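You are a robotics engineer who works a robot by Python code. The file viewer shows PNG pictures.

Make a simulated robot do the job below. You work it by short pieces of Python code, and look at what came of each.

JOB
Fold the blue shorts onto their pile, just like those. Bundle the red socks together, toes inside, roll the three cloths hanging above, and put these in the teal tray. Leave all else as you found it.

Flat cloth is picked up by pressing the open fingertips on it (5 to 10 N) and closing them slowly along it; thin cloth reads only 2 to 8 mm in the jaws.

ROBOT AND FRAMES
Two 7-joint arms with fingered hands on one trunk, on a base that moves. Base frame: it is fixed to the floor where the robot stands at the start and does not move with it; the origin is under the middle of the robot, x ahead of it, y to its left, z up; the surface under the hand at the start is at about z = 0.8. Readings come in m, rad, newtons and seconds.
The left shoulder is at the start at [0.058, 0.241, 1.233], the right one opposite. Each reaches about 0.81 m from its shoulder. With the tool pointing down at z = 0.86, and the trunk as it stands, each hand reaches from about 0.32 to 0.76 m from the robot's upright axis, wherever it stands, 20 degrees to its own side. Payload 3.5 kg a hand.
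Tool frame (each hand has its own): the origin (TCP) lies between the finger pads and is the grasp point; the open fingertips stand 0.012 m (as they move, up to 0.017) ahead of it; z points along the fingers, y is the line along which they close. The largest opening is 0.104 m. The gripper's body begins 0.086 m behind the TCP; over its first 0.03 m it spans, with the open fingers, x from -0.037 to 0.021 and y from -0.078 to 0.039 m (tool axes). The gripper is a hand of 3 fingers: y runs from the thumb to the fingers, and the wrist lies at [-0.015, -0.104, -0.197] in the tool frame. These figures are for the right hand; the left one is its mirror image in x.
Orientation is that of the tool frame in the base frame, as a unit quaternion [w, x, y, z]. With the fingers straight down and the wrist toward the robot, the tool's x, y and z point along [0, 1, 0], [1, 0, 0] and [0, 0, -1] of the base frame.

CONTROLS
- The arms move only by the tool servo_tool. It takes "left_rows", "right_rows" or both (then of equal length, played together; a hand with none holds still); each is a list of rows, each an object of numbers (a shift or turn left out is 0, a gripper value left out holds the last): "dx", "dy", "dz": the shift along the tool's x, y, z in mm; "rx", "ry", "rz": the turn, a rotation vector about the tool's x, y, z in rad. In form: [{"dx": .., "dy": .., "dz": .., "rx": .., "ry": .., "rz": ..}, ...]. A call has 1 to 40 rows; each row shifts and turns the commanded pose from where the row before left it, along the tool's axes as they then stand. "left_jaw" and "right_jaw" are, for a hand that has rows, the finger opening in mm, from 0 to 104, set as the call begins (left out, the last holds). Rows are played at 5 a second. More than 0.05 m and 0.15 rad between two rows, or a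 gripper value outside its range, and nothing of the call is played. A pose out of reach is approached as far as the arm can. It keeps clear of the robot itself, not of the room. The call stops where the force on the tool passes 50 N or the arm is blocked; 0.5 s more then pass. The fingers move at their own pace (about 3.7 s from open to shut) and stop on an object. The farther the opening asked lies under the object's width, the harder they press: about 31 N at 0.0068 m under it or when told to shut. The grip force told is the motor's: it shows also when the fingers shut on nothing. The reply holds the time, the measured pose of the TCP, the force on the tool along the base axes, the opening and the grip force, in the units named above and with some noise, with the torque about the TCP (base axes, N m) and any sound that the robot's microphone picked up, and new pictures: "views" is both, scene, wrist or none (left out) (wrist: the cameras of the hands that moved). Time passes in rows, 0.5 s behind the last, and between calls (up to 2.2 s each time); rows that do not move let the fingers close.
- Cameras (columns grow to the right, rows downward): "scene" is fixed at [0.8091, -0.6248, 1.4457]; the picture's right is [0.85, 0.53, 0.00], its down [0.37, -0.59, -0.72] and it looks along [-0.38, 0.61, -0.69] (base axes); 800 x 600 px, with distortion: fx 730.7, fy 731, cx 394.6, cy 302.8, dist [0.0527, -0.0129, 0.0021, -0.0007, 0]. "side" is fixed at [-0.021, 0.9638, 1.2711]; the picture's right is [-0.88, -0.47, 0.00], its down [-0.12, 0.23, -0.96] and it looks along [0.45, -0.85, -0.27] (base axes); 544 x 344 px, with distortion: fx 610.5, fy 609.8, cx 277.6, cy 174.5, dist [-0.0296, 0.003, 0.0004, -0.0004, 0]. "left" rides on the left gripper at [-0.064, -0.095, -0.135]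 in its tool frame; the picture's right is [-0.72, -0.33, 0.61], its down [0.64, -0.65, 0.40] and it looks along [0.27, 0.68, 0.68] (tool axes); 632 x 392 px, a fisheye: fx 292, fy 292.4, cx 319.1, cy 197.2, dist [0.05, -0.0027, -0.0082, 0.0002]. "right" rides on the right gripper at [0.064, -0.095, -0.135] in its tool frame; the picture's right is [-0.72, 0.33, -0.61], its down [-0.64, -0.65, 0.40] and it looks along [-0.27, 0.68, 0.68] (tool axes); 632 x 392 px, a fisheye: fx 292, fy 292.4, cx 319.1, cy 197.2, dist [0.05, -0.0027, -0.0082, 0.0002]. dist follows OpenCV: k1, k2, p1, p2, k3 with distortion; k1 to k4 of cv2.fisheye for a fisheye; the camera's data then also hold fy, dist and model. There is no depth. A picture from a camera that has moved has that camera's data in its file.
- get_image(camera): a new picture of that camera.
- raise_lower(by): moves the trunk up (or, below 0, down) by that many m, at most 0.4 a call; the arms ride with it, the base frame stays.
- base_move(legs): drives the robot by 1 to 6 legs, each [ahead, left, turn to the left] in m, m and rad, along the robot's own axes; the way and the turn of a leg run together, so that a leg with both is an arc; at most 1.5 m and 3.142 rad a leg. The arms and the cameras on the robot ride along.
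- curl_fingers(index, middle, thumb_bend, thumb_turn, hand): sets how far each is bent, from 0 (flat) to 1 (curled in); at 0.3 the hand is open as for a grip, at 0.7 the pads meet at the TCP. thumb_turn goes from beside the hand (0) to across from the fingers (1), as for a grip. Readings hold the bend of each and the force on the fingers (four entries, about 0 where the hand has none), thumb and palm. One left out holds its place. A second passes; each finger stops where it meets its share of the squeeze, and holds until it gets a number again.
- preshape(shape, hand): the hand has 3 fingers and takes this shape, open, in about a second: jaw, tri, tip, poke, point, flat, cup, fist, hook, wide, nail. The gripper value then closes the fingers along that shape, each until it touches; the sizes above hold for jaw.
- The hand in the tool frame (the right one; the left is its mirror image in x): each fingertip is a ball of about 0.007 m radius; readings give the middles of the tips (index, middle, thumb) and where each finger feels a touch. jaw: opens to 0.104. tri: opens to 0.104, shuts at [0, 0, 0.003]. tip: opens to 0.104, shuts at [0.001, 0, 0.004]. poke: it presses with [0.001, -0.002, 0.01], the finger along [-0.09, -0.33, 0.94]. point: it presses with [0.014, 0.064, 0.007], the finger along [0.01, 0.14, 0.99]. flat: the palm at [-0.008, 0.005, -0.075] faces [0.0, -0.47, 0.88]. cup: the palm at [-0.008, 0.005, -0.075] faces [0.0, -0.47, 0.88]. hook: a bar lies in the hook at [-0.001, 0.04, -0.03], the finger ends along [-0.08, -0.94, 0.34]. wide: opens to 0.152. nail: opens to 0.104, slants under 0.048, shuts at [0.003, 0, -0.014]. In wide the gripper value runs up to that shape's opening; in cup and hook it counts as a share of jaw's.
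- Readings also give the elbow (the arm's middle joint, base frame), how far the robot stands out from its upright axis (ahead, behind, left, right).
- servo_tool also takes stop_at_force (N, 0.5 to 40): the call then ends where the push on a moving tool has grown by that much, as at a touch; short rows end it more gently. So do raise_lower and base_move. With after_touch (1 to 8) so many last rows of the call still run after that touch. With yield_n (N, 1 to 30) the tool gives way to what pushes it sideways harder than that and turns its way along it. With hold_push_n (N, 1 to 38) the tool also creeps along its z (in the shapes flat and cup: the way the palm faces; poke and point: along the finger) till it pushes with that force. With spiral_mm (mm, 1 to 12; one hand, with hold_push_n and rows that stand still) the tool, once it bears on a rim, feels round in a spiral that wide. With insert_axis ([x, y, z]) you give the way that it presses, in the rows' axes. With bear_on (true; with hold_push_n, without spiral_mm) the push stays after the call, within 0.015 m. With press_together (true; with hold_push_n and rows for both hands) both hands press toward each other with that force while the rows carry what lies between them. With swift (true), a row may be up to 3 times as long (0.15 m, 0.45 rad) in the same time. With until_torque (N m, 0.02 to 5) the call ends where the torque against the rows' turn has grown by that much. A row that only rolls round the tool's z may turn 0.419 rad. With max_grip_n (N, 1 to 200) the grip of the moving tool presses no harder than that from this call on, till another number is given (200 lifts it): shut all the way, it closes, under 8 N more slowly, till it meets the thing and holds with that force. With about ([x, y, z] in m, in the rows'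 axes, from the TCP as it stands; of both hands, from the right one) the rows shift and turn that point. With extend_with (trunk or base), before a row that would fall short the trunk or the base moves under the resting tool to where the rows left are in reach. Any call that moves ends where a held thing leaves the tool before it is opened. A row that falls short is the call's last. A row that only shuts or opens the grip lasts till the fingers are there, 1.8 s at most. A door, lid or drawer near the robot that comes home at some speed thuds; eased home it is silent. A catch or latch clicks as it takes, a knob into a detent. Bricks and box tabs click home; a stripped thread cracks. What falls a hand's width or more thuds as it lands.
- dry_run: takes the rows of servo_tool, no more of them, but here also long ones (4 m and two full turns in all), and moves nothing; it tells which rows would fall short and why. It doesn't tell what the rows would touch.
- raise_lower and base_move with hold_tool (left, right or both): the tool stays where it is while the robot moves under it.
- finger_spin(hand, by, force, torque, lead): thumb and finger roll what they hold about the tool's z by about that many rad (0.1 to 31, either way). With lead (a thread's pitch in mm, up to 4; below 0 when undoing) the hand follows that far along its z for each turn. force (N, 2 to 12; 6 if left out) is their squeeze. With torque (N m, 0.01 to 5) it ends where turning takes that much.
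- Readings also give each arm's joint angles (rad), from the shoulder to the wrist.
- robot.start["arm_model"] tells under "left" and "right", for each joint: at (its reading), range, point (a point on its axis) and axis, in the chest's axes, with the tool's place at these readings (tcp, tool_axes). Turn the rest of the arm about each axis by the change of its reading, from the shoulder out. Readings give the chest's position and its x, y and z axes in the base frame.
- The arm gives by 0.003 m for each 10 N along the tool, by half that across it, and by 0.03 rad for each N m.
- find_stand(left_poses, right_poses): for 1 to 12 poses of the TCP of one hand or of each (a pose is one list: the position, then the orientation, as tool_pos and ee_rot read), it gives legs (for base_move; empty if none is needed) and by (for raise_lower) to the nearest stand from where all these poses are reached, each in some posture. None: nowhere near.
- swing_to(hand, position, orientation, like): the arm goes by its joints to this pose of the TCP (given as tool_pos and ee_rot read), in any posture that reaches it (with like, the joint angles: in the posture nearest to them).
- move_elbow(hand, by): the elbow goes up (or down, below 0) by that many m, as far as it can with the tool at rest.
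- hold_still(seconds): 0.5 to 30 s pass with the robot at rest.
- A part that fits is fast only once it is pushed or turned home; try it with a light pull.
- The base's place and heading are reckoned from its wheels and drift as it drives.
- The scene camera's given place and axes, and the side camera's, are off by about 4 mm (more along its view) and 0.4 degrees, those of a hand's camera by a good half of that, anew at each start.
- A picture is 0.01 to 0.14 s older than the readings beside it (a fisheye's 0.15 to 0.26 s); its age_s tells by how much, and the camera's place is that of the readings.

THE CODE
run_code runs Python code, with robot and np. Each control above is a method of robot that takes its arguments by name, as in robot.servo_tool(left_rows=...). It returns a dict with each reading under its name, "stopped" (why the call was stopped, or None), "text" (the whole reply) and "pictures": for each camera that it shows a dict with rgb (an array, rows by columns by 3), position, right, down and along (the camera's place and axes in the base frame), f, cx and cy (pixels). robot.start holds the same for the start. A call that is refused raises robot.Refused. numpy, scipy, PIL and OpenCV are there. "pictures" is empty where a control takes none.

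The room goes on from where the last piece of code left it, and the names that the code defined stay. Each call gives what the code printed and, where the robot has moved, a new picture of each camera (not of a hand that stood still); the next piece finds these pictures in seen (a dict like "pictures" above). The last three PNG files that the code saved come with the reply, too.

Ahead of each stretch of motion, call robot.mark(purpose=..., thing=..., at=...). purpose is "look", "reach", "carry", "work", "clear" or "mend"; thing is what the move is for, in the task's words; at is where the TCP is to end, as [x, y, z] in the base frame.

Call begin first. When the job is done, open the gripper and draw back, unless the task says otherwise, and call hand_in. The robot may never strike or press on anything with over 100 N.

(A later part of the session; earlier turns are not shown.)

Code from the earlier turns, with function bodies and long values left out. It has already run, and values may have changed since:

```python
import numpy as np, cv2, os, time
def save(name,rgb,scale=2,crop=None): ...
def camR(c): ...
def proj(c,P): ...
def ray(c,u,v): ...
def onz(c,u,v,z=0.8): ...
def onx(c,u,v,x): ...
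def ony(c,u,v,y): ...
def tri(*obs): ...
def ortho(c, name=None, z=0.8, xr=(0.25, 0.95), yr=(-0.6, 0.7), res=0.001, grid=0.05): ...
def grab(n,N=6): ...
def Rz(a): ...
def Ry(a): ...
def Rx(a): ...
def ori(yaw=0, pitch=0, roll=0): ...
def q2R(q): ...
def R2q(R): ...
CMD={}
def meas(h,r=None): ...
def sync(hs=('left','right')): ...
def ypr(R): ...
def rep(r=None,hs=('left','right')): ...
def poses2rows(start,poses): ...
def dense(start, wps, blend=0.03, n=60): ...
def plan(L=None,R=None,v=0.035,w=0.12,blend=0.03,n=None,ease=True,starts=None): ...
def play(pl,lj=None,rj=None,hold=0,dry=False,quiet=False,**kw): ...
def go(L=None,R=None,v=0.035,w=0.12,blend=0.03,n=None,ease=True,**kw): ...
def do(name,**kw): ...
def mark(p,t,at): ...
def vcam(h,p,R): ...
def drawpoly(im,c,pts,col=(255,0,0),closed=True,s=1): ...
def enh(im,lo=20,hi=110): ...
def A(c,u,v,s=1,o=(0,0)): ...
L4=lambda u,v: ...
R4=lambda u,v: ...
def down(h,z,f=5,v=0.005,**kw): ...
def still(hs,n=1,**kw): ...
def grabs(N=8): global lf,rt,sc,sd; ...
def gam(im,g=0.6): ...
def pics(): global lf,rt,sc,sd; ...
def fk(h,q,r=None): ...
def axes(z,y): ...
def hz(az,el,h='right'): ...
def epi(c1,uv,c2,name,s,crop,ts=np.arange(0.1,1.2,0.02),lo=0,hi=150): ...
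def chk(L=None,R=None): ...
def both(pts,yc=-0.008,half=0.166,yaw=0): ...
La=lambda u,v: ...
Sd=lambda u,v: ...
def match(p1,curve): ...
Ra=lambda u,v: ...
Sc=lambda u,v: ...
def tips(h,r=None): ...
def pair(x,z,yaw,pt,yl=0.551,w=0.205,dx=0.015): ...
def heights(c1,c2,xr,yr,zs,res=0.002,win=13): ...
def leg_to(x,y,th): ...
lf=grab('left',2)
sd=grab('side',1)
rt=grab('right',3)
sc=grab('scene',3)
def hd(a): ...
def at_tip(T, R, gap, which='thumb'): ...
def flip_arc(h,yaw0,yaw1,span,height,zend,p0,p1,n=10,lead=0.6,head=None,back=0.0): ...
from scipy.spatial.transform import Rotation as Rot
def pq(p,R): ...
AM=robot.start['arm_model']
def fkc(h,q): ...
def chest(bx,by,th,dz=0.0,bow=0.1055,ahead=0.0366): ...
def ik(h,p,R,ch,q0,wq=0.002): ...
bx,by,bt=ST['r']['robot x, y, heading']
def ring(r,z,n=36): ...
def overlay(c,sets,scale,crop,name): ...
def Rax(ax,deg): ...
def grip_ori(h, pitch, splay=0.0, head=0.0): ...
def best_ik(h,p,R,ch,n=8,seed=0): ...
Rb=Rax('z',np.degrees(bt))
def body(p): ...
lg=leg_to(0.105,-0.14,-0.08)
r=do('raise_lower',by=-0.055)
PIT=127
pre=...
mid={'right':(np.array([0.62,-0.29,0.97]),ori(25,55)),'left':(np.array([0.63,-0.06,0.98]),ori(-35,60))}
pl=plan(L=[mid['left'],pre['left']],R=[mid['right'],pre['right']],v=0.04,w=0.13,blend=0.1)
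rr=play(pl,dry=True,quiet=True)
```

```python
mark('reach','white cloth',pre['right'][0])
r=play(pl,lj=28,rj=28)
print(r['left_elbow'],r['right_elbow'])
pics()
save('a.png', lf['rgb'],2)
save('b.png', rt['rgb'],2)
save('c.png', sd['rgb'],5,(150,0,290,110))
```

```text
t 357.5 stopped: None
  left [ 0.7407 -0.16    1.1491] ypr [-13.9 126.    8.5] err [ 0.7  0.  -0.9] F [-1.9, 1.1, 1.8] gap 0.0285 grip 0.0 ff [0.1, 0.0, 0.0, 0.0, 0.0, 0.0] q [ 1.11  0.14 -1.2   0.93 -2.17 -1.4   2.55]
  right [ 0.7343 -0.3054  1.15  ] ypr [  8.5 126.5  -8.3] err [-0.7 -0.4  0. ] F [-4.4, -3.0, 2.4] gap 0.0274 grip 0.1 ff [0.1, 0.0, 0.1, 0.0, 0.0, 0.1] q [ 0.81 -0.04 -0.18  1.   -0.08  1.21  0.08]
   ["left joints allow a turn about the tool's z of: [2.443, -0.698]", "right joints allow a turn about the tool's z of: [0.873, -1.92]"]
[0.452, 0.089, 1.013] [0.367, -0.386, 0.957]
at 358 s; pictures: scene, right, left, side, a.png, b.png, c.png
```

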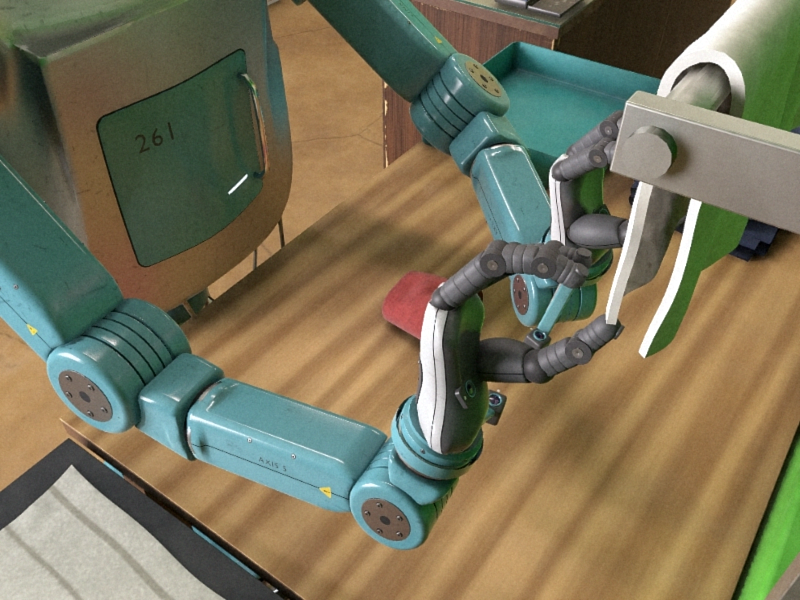

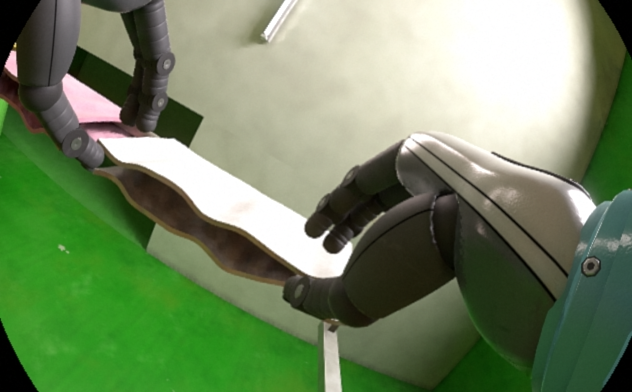

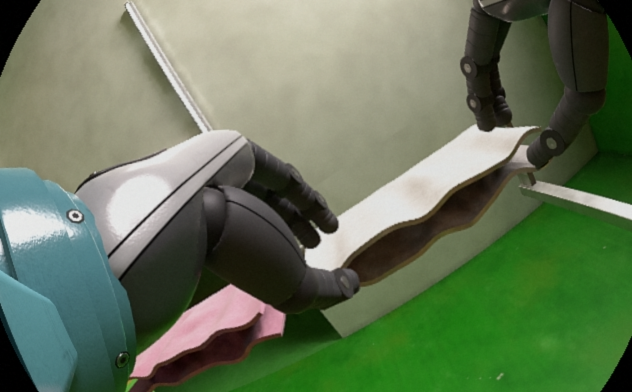

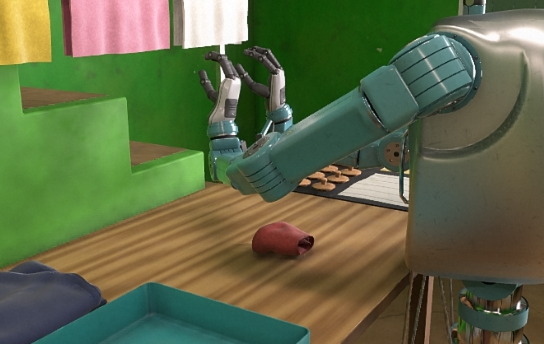

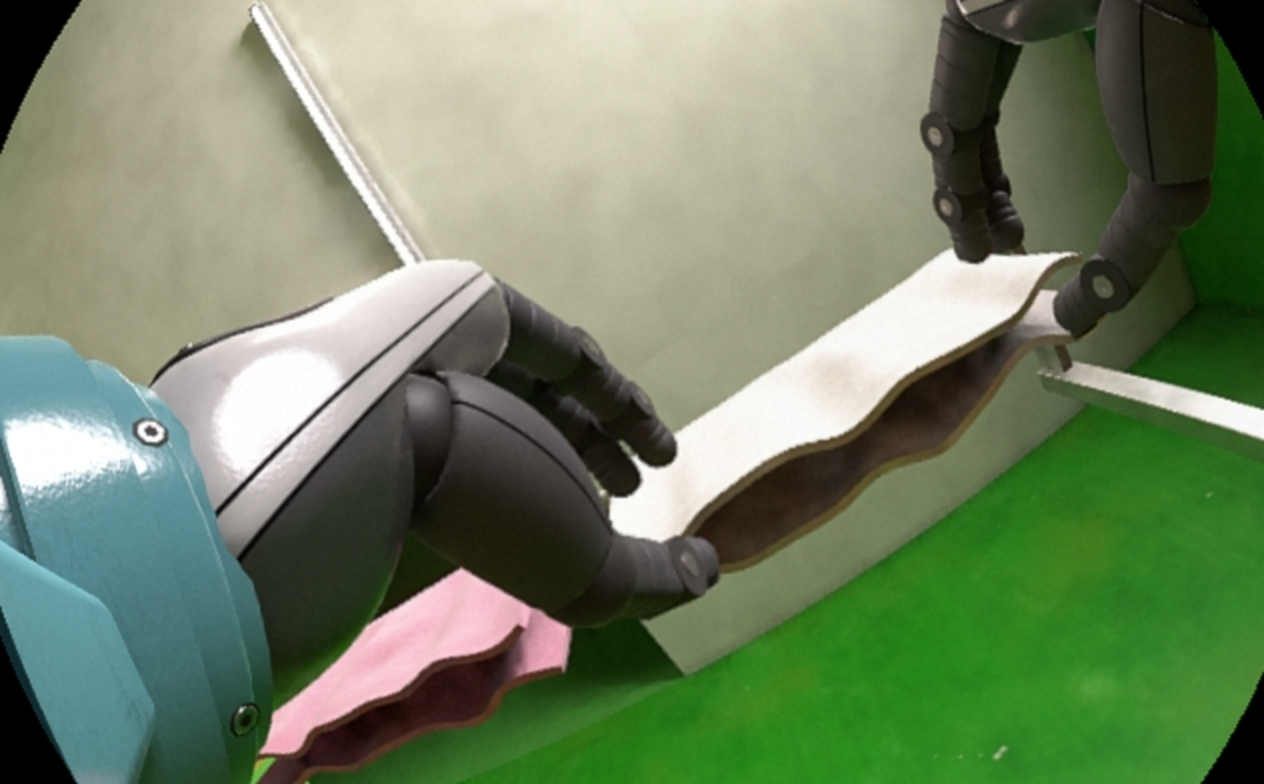

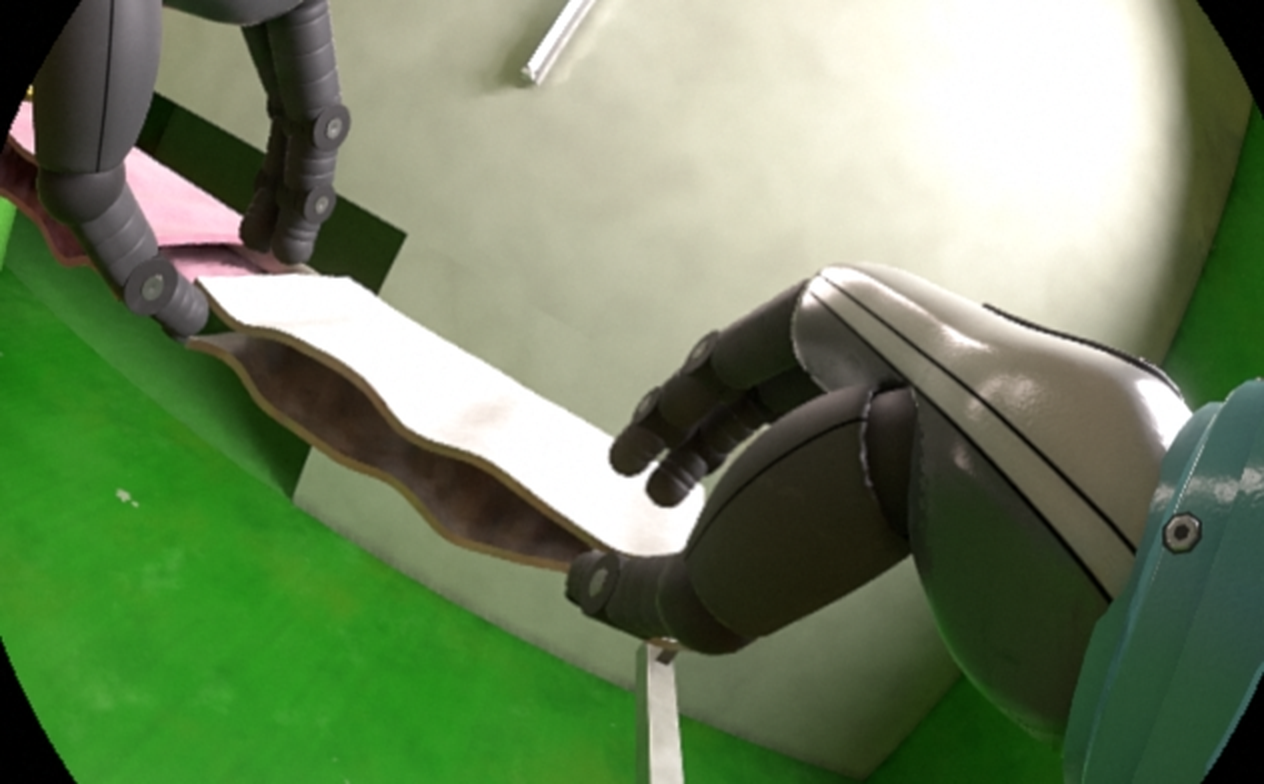

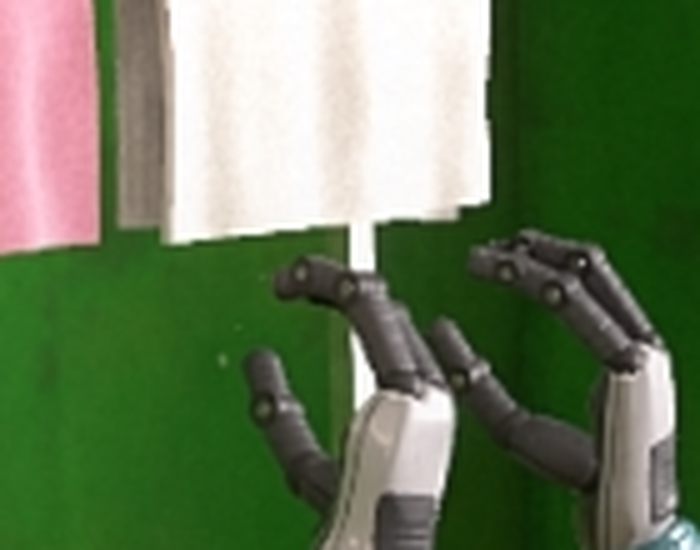

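```python
print(tri((lf,1080/2,256/2),(sd,248,40.3)), tri((rt,197/2,279/2),(sd,183.8,48.5)))
print(tri((lf,1080/2,256/2),(sc,610.7,324)))
ortho(lf,'o1.png',z=1.19,xr=(0.72,0.84),yr=(-0.40,-0.08),res=0.0003,grid=0.01)
ortho(rt,'o2.png',z=1.19,xr=(0.72,0.84),yr=(-0.40,-0.08),res=0.0003,grid=0.01)
print(tips('left'),tips('right'))
```

```text
(array([ 0.7585, -0.3581,  1.192 ]), [0.0017, 0.0017]) (array([ 0.7748, -0.1159,  1.1871]), [0.002, 0.002])
(array([ 0.7687, -0.3836,  1.2187]), [0.002, 0.002])
[[ 0.7298 -0.1658  1.1671]
 [ 0.7339 -0.1501  1.1688]
 [ 0.7562 -0.1619  1.1333]] [[ 0.724  -0.2986  1.1677]
 [ 0.7264 -0.3149  1.1709]
 [ 0.7496 -0.3053  1.1345]]
at 358 s; pictures: o1.png, o2.png
```

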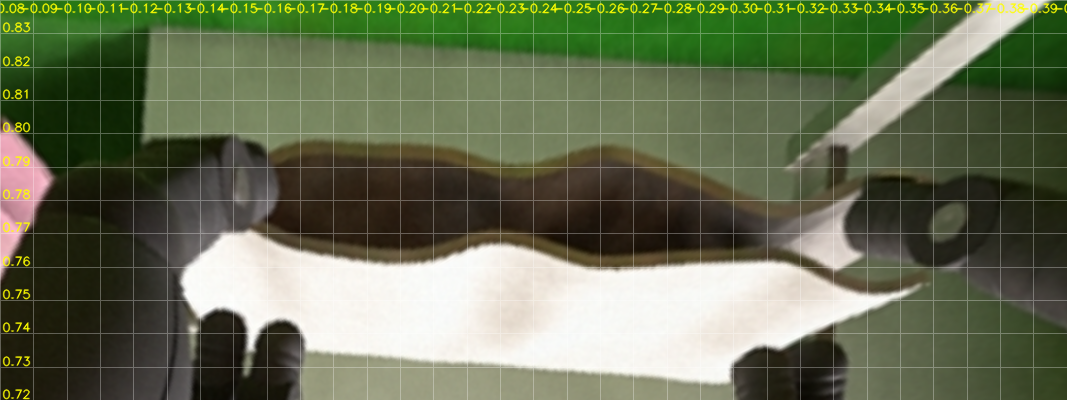

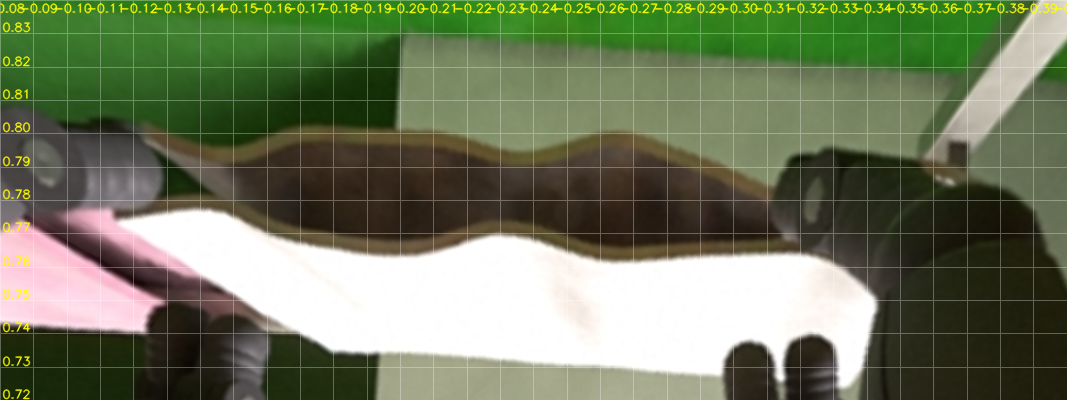

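```python
Rg={h:pre[h][1] for h in pre}
TT={'left':np.array([0.781,-0.167,1.198]),'right':np.array([0.7735,-0.299,1.200])}
pgs={h:at_tip(TT[h],Rg[h],0.043,'thumb')[0] for h in TT}
print(pgs)
def way(h):
    p=pgs[h]; return [(p+np.array([-0.012,0,-0.036]),Rg[h]),(p+np.array([0,0,-0.022]),Rg[h]),(p,Rg[h])]
pl=plan(L=way('left'),R=way('right'),v=0.011,blend=0.008)
rr=play(pl,dry=True,quiet=True); print(rr['text'][:400])
if 'every row' in rr['text']:
    mark('reach','white cloth',pgs['right'])
    r=play(pl)
    print(tips('left'),tips('right'))
    pics()
    save('a.png', lf['rgb'],4,(270,100,590,340))
    save('b.png', rt['rgb'],4,(60,100,380,340))
```

```text
{'left': array([ 0.7609, -0.1653,  1.2191]), 'right': array([ 0.7533, -0.299 ,  1.2211])}
dry 8 every row is in reach
left fingertips at the last pose, as now bent (base frame): [[0.751, -0.171, 1.236], [0.755, -0.155, 1.238], [0.778, -0.166, 1.202]]
right fingertips at the last pose, as now bent (base frame): [[0.742, -0.292, 1.239], [0.745, -0.308, 1.241], [0.768, -0.299, 1.205]]
every row is in reach
left fingertips at the last pose, as now bent (base frame): [[0.751, -0.171, 1.236], [0.755, -0.155, 1.238], [0.778, -0.166, 1.202]]
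right fingertips at the last pose, as now bent (base frame): [[0.742, -0.292, 1.239], [0.745, -0.308, 1.241], [0.768, -0.299, 1.205]]
t 359.6 stopped: None
  left [ 0.7621 -0.1647  1.2179] ypr [-13.8 125.8   8.5] err [ 1.2  0.6 -1.2] F [-2.0, 0.8, 2.2] gap 0.0285 grip 0.1 ff [0.0, 0.0, 0.1, 0.1, 0.0, 0.1] q [ 1.22  0.14 -1.16  0.98 -2.11 -1.26  2.53]
  right [ 0.7529 -0.2988  1.221 ] ypr [  8.7 126.4  -8.3] err [-0.4  0.2 -0.1] F [-3.7, -2.9, 2.2] gap 0.0274 grip 0.0 ff [0.0, 0.0, 0.0, 0.0, 0.0, 0.1] q [ 0.92 -0.02 -0.23  1.07 -0.01  1.03  0.05]
   ["left joints allow a turn about the tool's z of: [2.443, -0.873]", "right joints allow a turn about the tool's z of: [1.047, -1.92]"]
[[ 0.7513 -0.1705  1.236 ]
 [ 0.7553 -0.1548  1.2376]
 [ 0.7776 -0.1666  1.202 ]] [[ 0.7426 -0.292   1.2387]
 [ 0.745  -0.3083  1.2419]
 [ 0.7682 -0.2987  1.2055]]
at 360 s; pictures: scene, right, left, side, a.png, b.png
```

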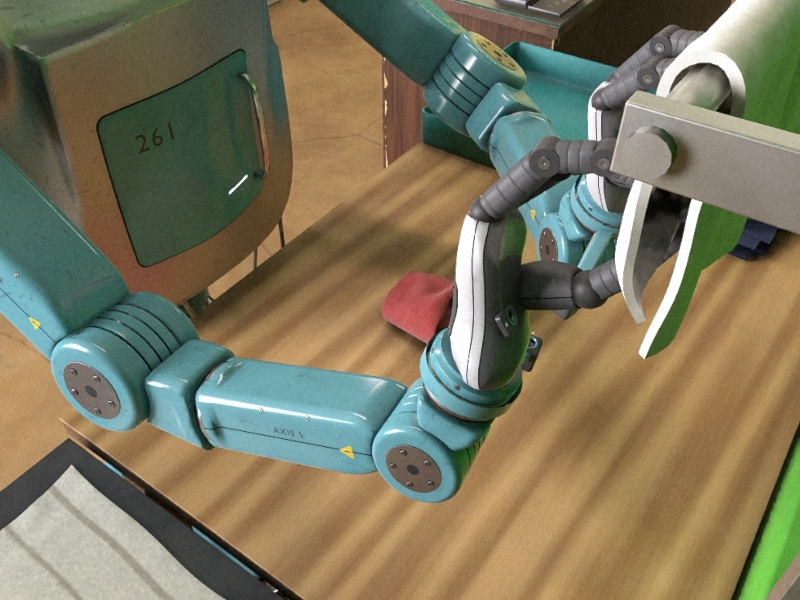

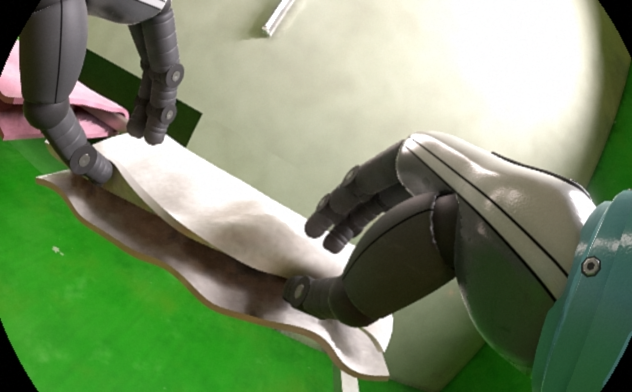

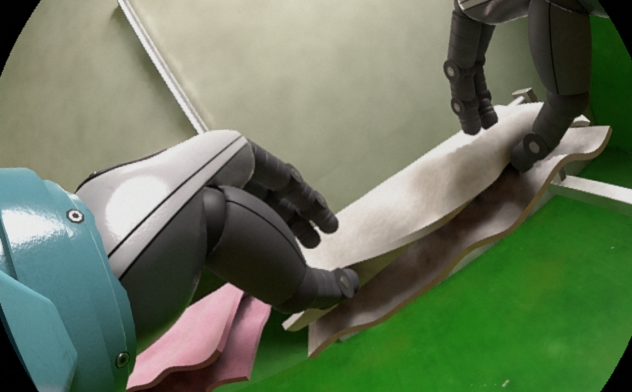

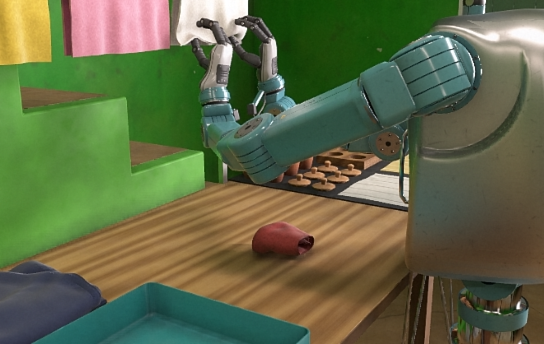

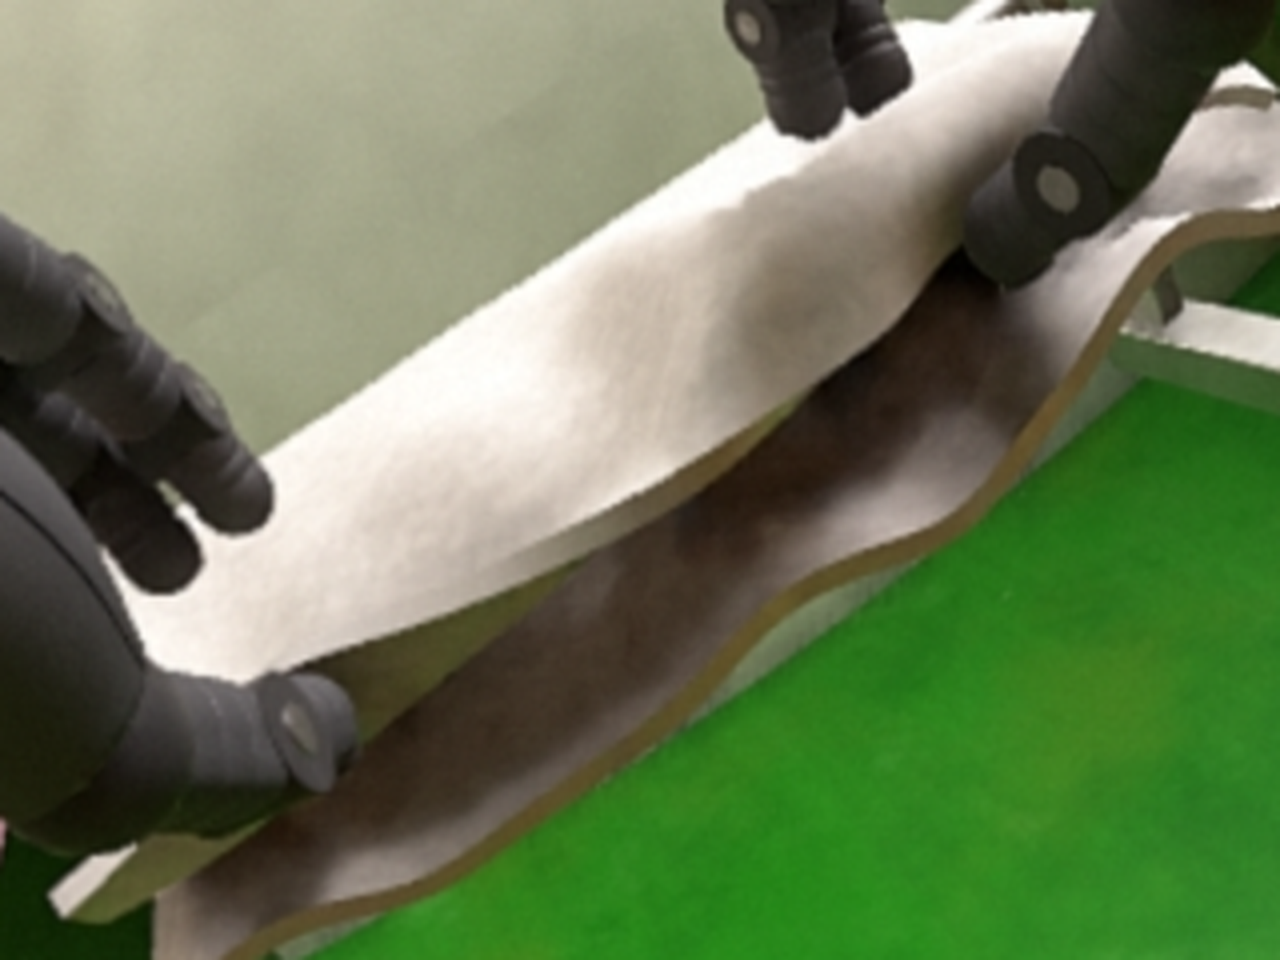

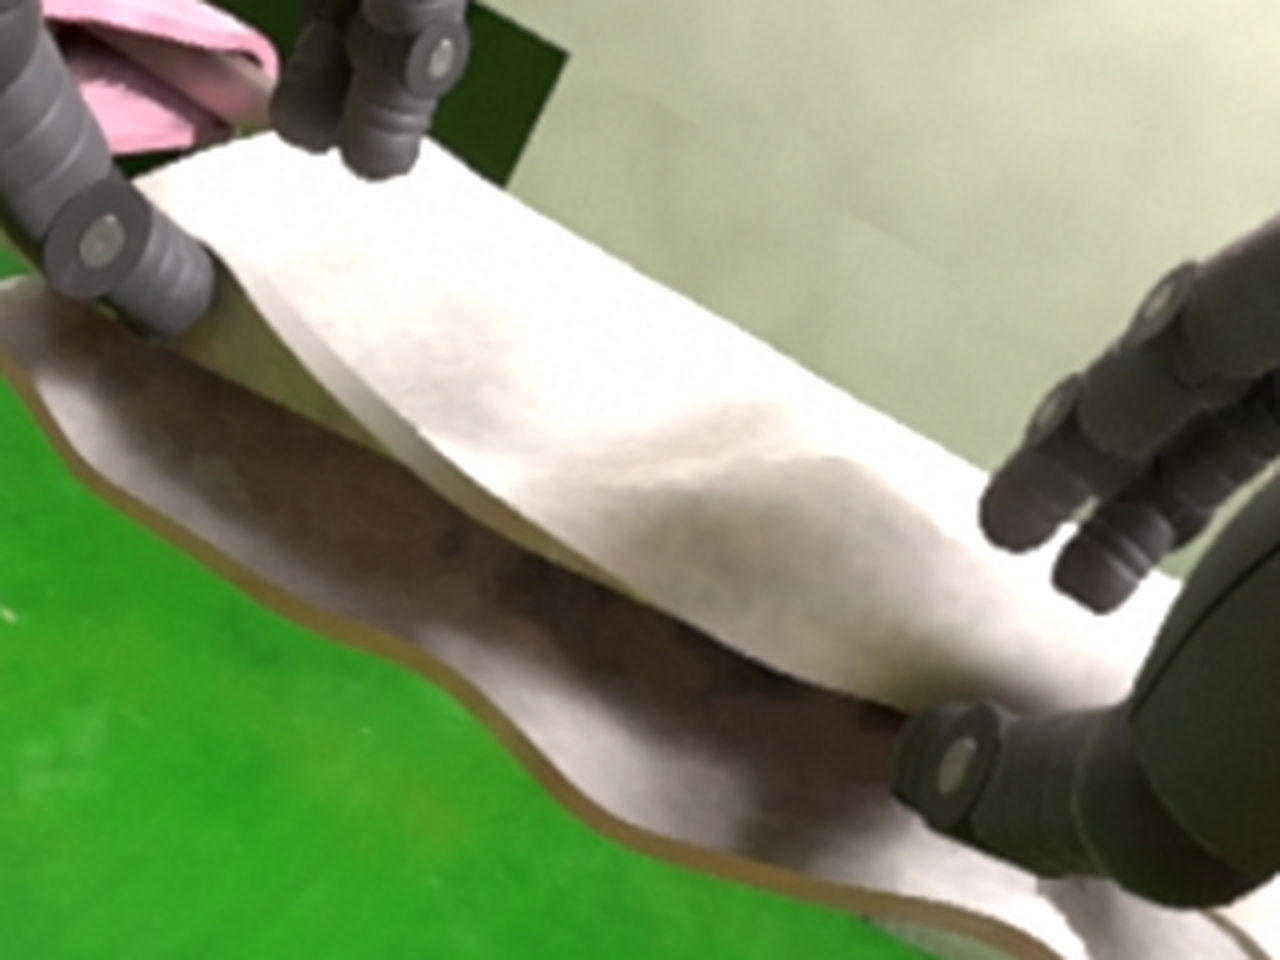

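```python
TT={'left':np.array([0.7855,-0.169,1.172]),'right':np.array([0.778,-0.291,1.170])}
pgs={h:at_tip(TT[h],Rg[h],0.036,'thumb')[0] for h in TT}
def way(h):
    p=CMD[h][0]; return [(p+np.array([-0.002,0,-0.028]),Rg[h]),(pgs[h],Rg[h])]
pl=plan(L=way('left'),R=way('right'),v=0.009,blend=0.004)
rr=play(pl,dry=True,quiet=True); print(rr['text'][:100])
if 'every row' in rr['text']:
    mark('mend','white cloth',pgs['right'])
    r=play(pl,lj=36,rj=36,hold=1)
    print(tips('left'),tips('right'))
    pics()
    ortho(lf,'o1.png',z=1.19,xr=(0.72,0.84),yr=(-0.40,-0.08),res=0.0003,grid=0.01)
    ortho(rt,'o2.png',z=1.19,xr=(0.72,0.84),yr=(-0.40,-0.08),res=0.0003,grid=0.01)
    save('c.png', sd['rgb'],6,(160,0,280,80))
```

```text
dry 6 every row is in reach
left fingertips at the last pose, as now bent (base frame): [[0.758, -0.173, 1.207], [0.762, -0.157, 1.21], [0.784, -0.168, 1.173]]
right fingertips at the last pose, as now bent (base frame): [[0.749, -0.284, 1.206], [0.751, -0.3, 1.209], [0.775, -0.291, 1.172]]
every row is in reach
left fingertips at the last pose, as now bent (base frame): [[0.758, -0.173, 1
t 361.9 stopped: None
  left [ 0.7686 -0.1672  1.1891] ypr [-13.8 125.8   8.5] err [ 1.1  0.2 -1.2] F [-2.5, 0.8, 1.4] gap 0.0355 grip 0.1 ff [0.0, 0.0, 0.0, 0.0, 0.0, 0.0] q [ 1.22  0.08 -1.18  0.82 -2.14 -1.35  2.61]
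  right [ 0.7594 -0.2911  1.1876] ypr [  8.4 126.4  -8.2] err [-0.5 -0.  -0.7] F [-4.3, -3.2, 2.8] gap 0.0348 grip 0.0 ff [0.0, 0.1, 0.1, 0.0, 0.0, 0.0] q [ 0.94 -0.02 -0.3   0.92  0.06  1.16 -0.  ]
   ["left joints allow a turn about the tool's z of: [2.443, -0.524]", "right joints allow a turn about the tool's z of: [1.222, -2.094]"]
[[ 0.755  -0.1737  1.2104]
 [ 0.7594 -0.1566  1.2131]
 [ 0.7866 -0.1692  1.1697]] [[ 0.7465 -0.2838  1.2091]
 [ 0.7483 -0.3     1.2112]
 [ 0.7773 -0.2912  1.1685]]
at 362 s; pictures: scene, right, left, side, o1.png, o2.png, c.png
```

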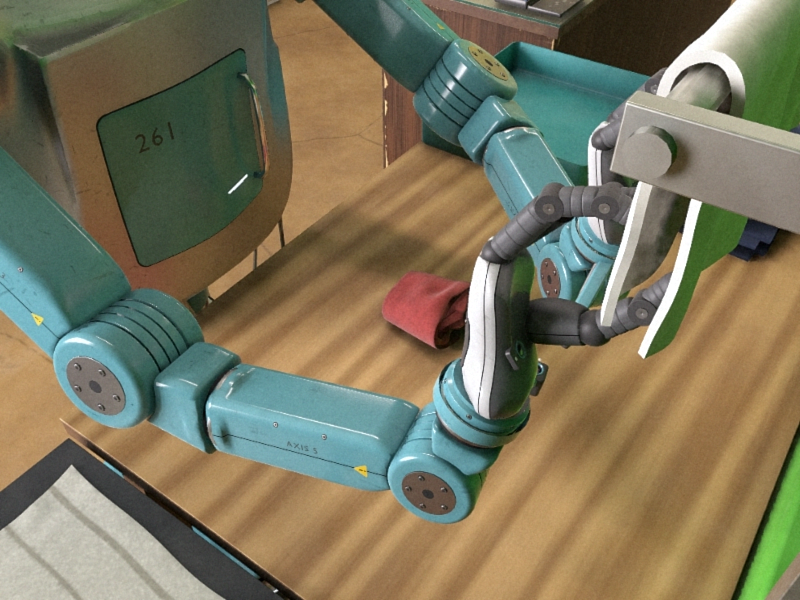

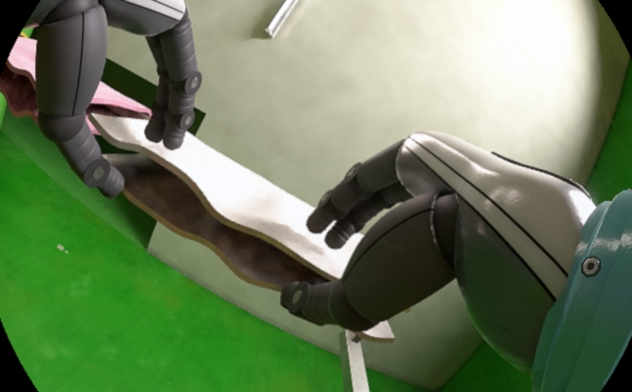

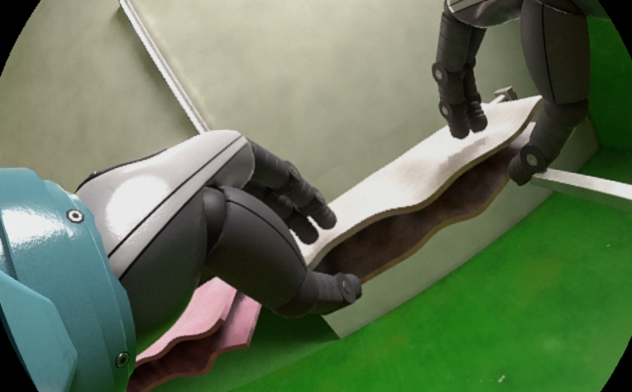

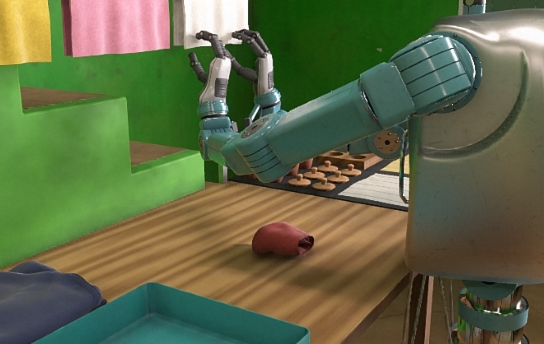

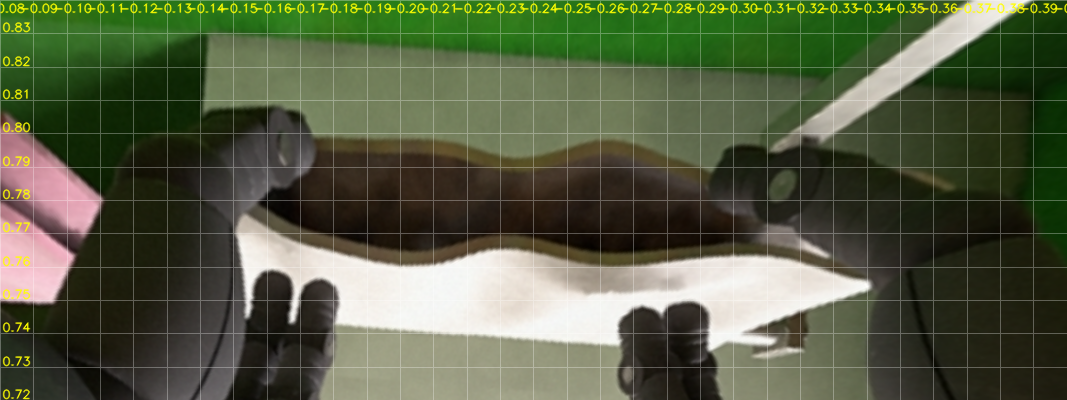

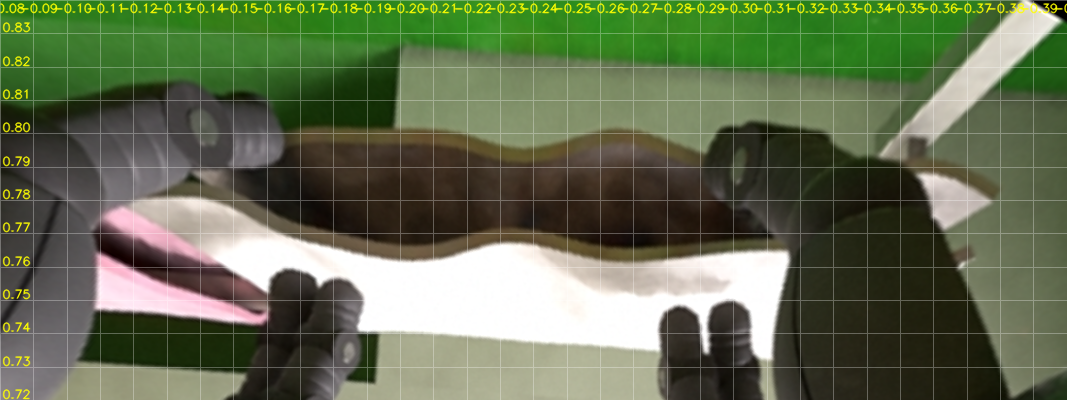

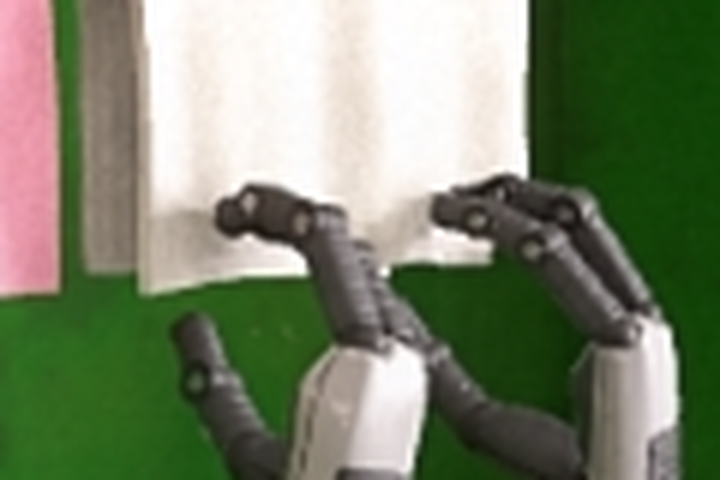

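```python
def way(h):
    p=CMD[h][0]; dx=0.002 if h=='left' else 0.0045
    return [(p+np.array([dx*0.4,0,0.015]),Rg[h]),(p+np.array([dx,0,0.032]),Rg[h])]
pl=plan(L=way('left'),R=way('right'),v=0.007,blend=0.004)
mark('reach','white cloth',way('right')[-1][0])
r=play(pl)
print(tips('left'),tips('right'))
pics()
save('a.png', lf['rgb'],4,(270,100,590,340))
save('b.png', rt['rgb'],4,(60,100,380,340))
```

```text
t 363.8 stopped: None
  left [ 0.7702 -0.1671  1.2206] ypr [-13.8 125.8   8.5] err [ 0.7  0.3 -1.7] F [-1.8, 1.5, 1.1] gap 0.0355 grip 0.0 ff [0.0, 0.1, 0.0, 0.1, 0.0, 0.0] q [ 1.25  0.11 -1.16  0.91 -2.11 -1.28  2.57]
  right [ 0.7637 -0.2914  1.2202] ypr [  8.6 126.4  -8.2] err [-0.7 -0.3 -0.1] F [-4.0, -2.7, 2.1] gap 0.0348 grip 0.1 ff [0.0, 0.1, 0.1, 0.1, 0.0, 0.0] q [ 0.98 -0.01 -0.29  0.98  0.06  1.07  0.01]
   ["left joints allow a turn about the tool's z of: [2.443, -0.698]", "right joints allow a turn about the tool's z of: [1.222, -1.92]"]
[[ 0.7566 -0.1736  1.2419]
 [ 0.761  -0.1565  1.2446]
 [ 0.7882 -0.1691  1.2012]] [[ 0.7508 -0.2842  1.2417]
 [ 0.7527 -0.3003  1.2439]
 [ 0.7816 -0.2915  1.2011]]
at 364 s; pictures: scene, right, left, side, a.png, b.png
```

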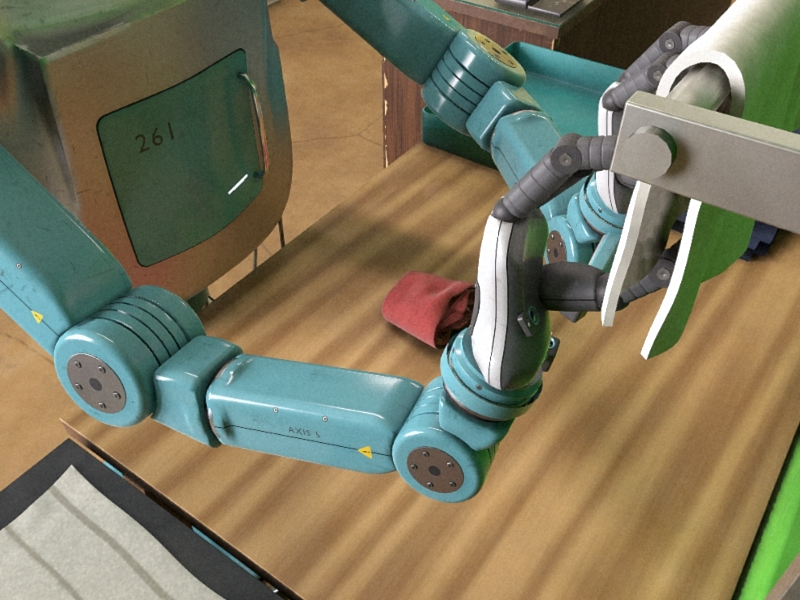

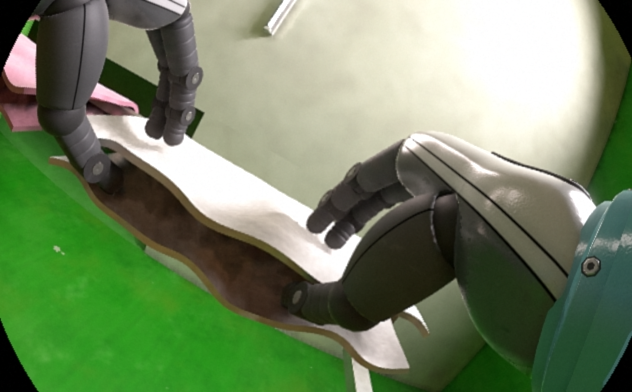

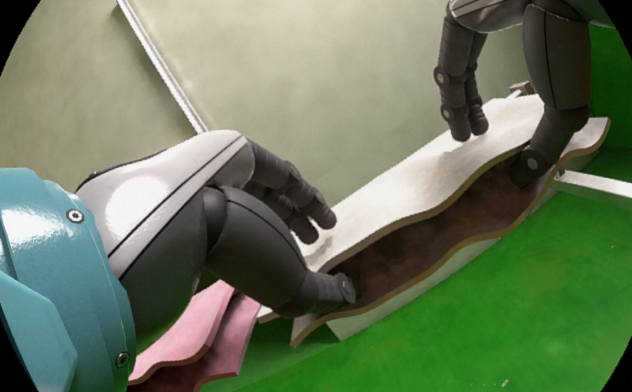

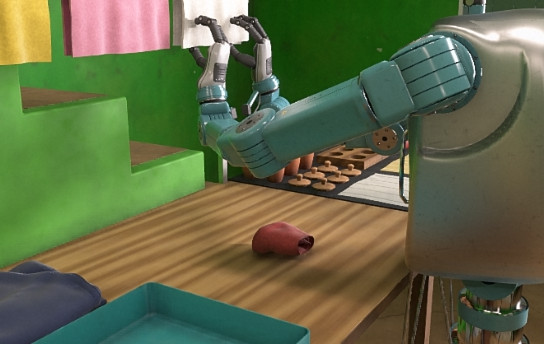

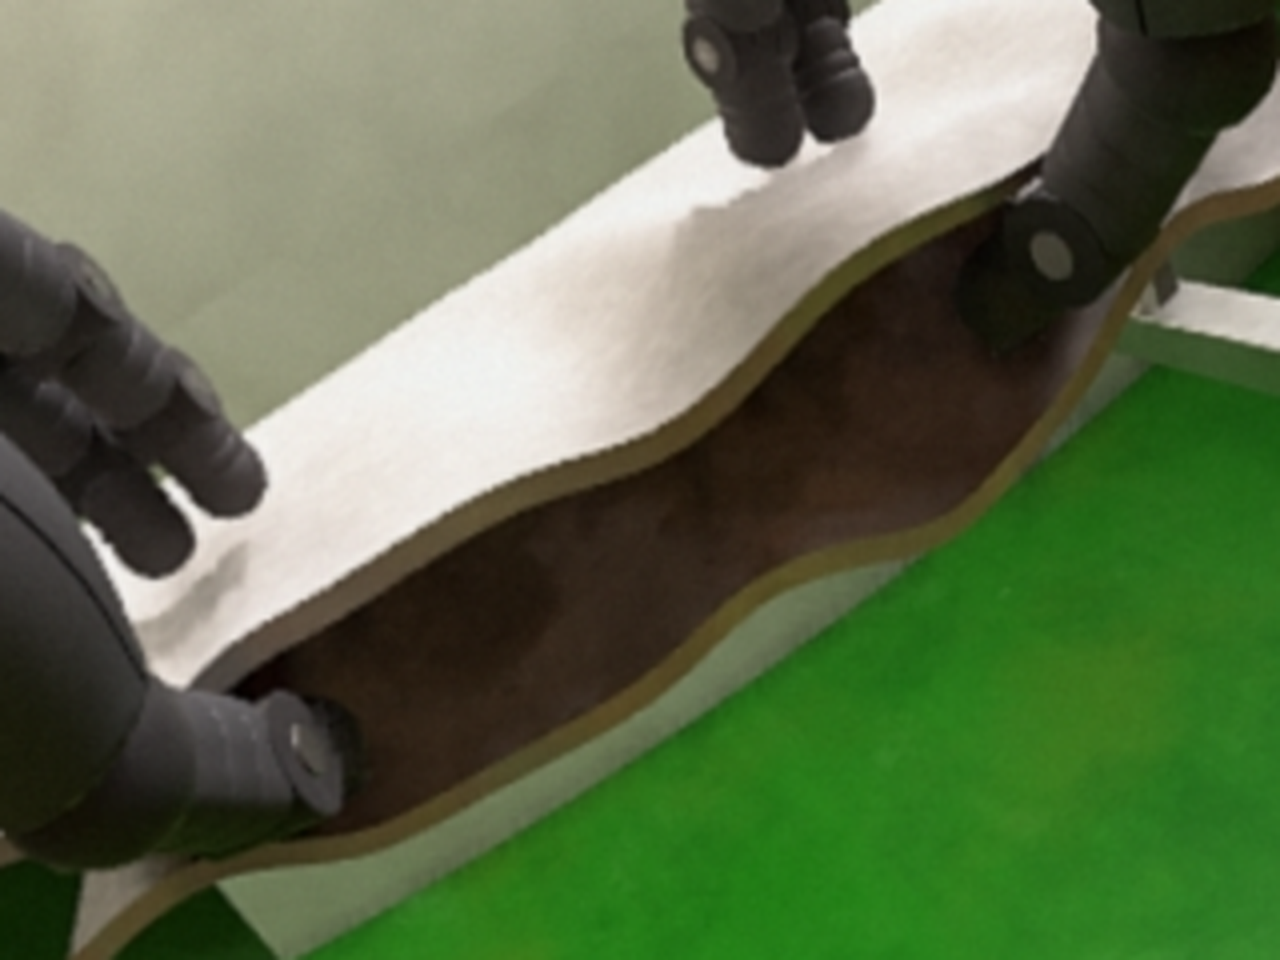

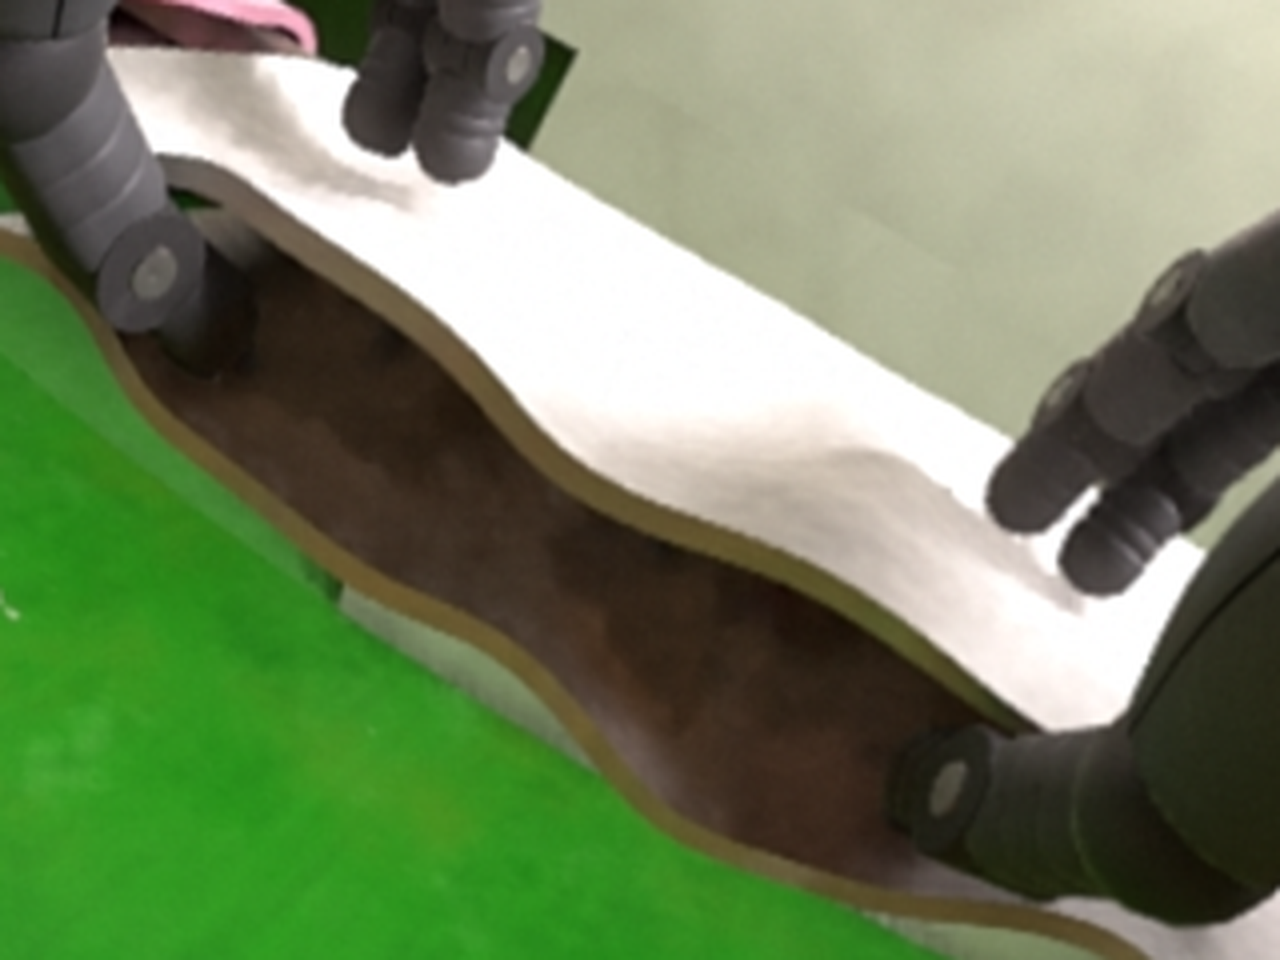

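```python
W={h:[(CMD[h][0]+np.array([-0.008,0,-0.003])*max(0,k-2)/6,Rg[h]) for k in range(1,9)] for h in ('left','right')}
r=play(W,lj=0,rj=0,max_grip_n=15,hold=1)
print(r['left_fingertips'],r['right_fingertips'])
pics()
save('a.png', lf['rgb'],4,(270,100,590,340))
save('b.png', rt['rgb'],4,(60,100,380,340))
```

```text
t 368.2 stopped: None
  left [ 0.7629 -0.1669  1.2181] ypr [-13.8 125.8   8.5] err [ 1.4  0.5 -1.2] F [-1.8, 1.0, 1.6] gap 0.0 grip 15.4 ff [0.1, 0.1, 0.1, 0.1, 0.1, 0.1] q [ 1.23  0.13 -1.16  0.96 -2.11 -1.27  2.54]
  right [ 0.7559 -0.2908  1.2174] ypr [  8.7 126.4  -8.3] err [-0.5  0.3  0.1] F [-3.7, -2.9, 2.8] gap 0.0 grip 14.7 ff [0.2, 0.1, 0.1, 0.0, 0.1, 0.0] q [ 0.94 -0.01 -0.29  1.03  0.06  1.05  0.  ]
   ["left joints allow a turn about the tool's z of: [2.443, -0.873]", "right joints allow a turn about the tool's z of: [1.047, -1.92]"]
[[-0.0078, -0.0002, 0.003], [0.0105, 0.0004, 0.0049], [-0.0003, -0.011, 0.0038]] [[0.0061, 0.0018, 0.0036], [-0.0107, -0.0001, 0.0036], [0.0006, -0.0117, 0.0037]]
at 368 s; pictures: scene, right, left, side, a.png, b.png
```

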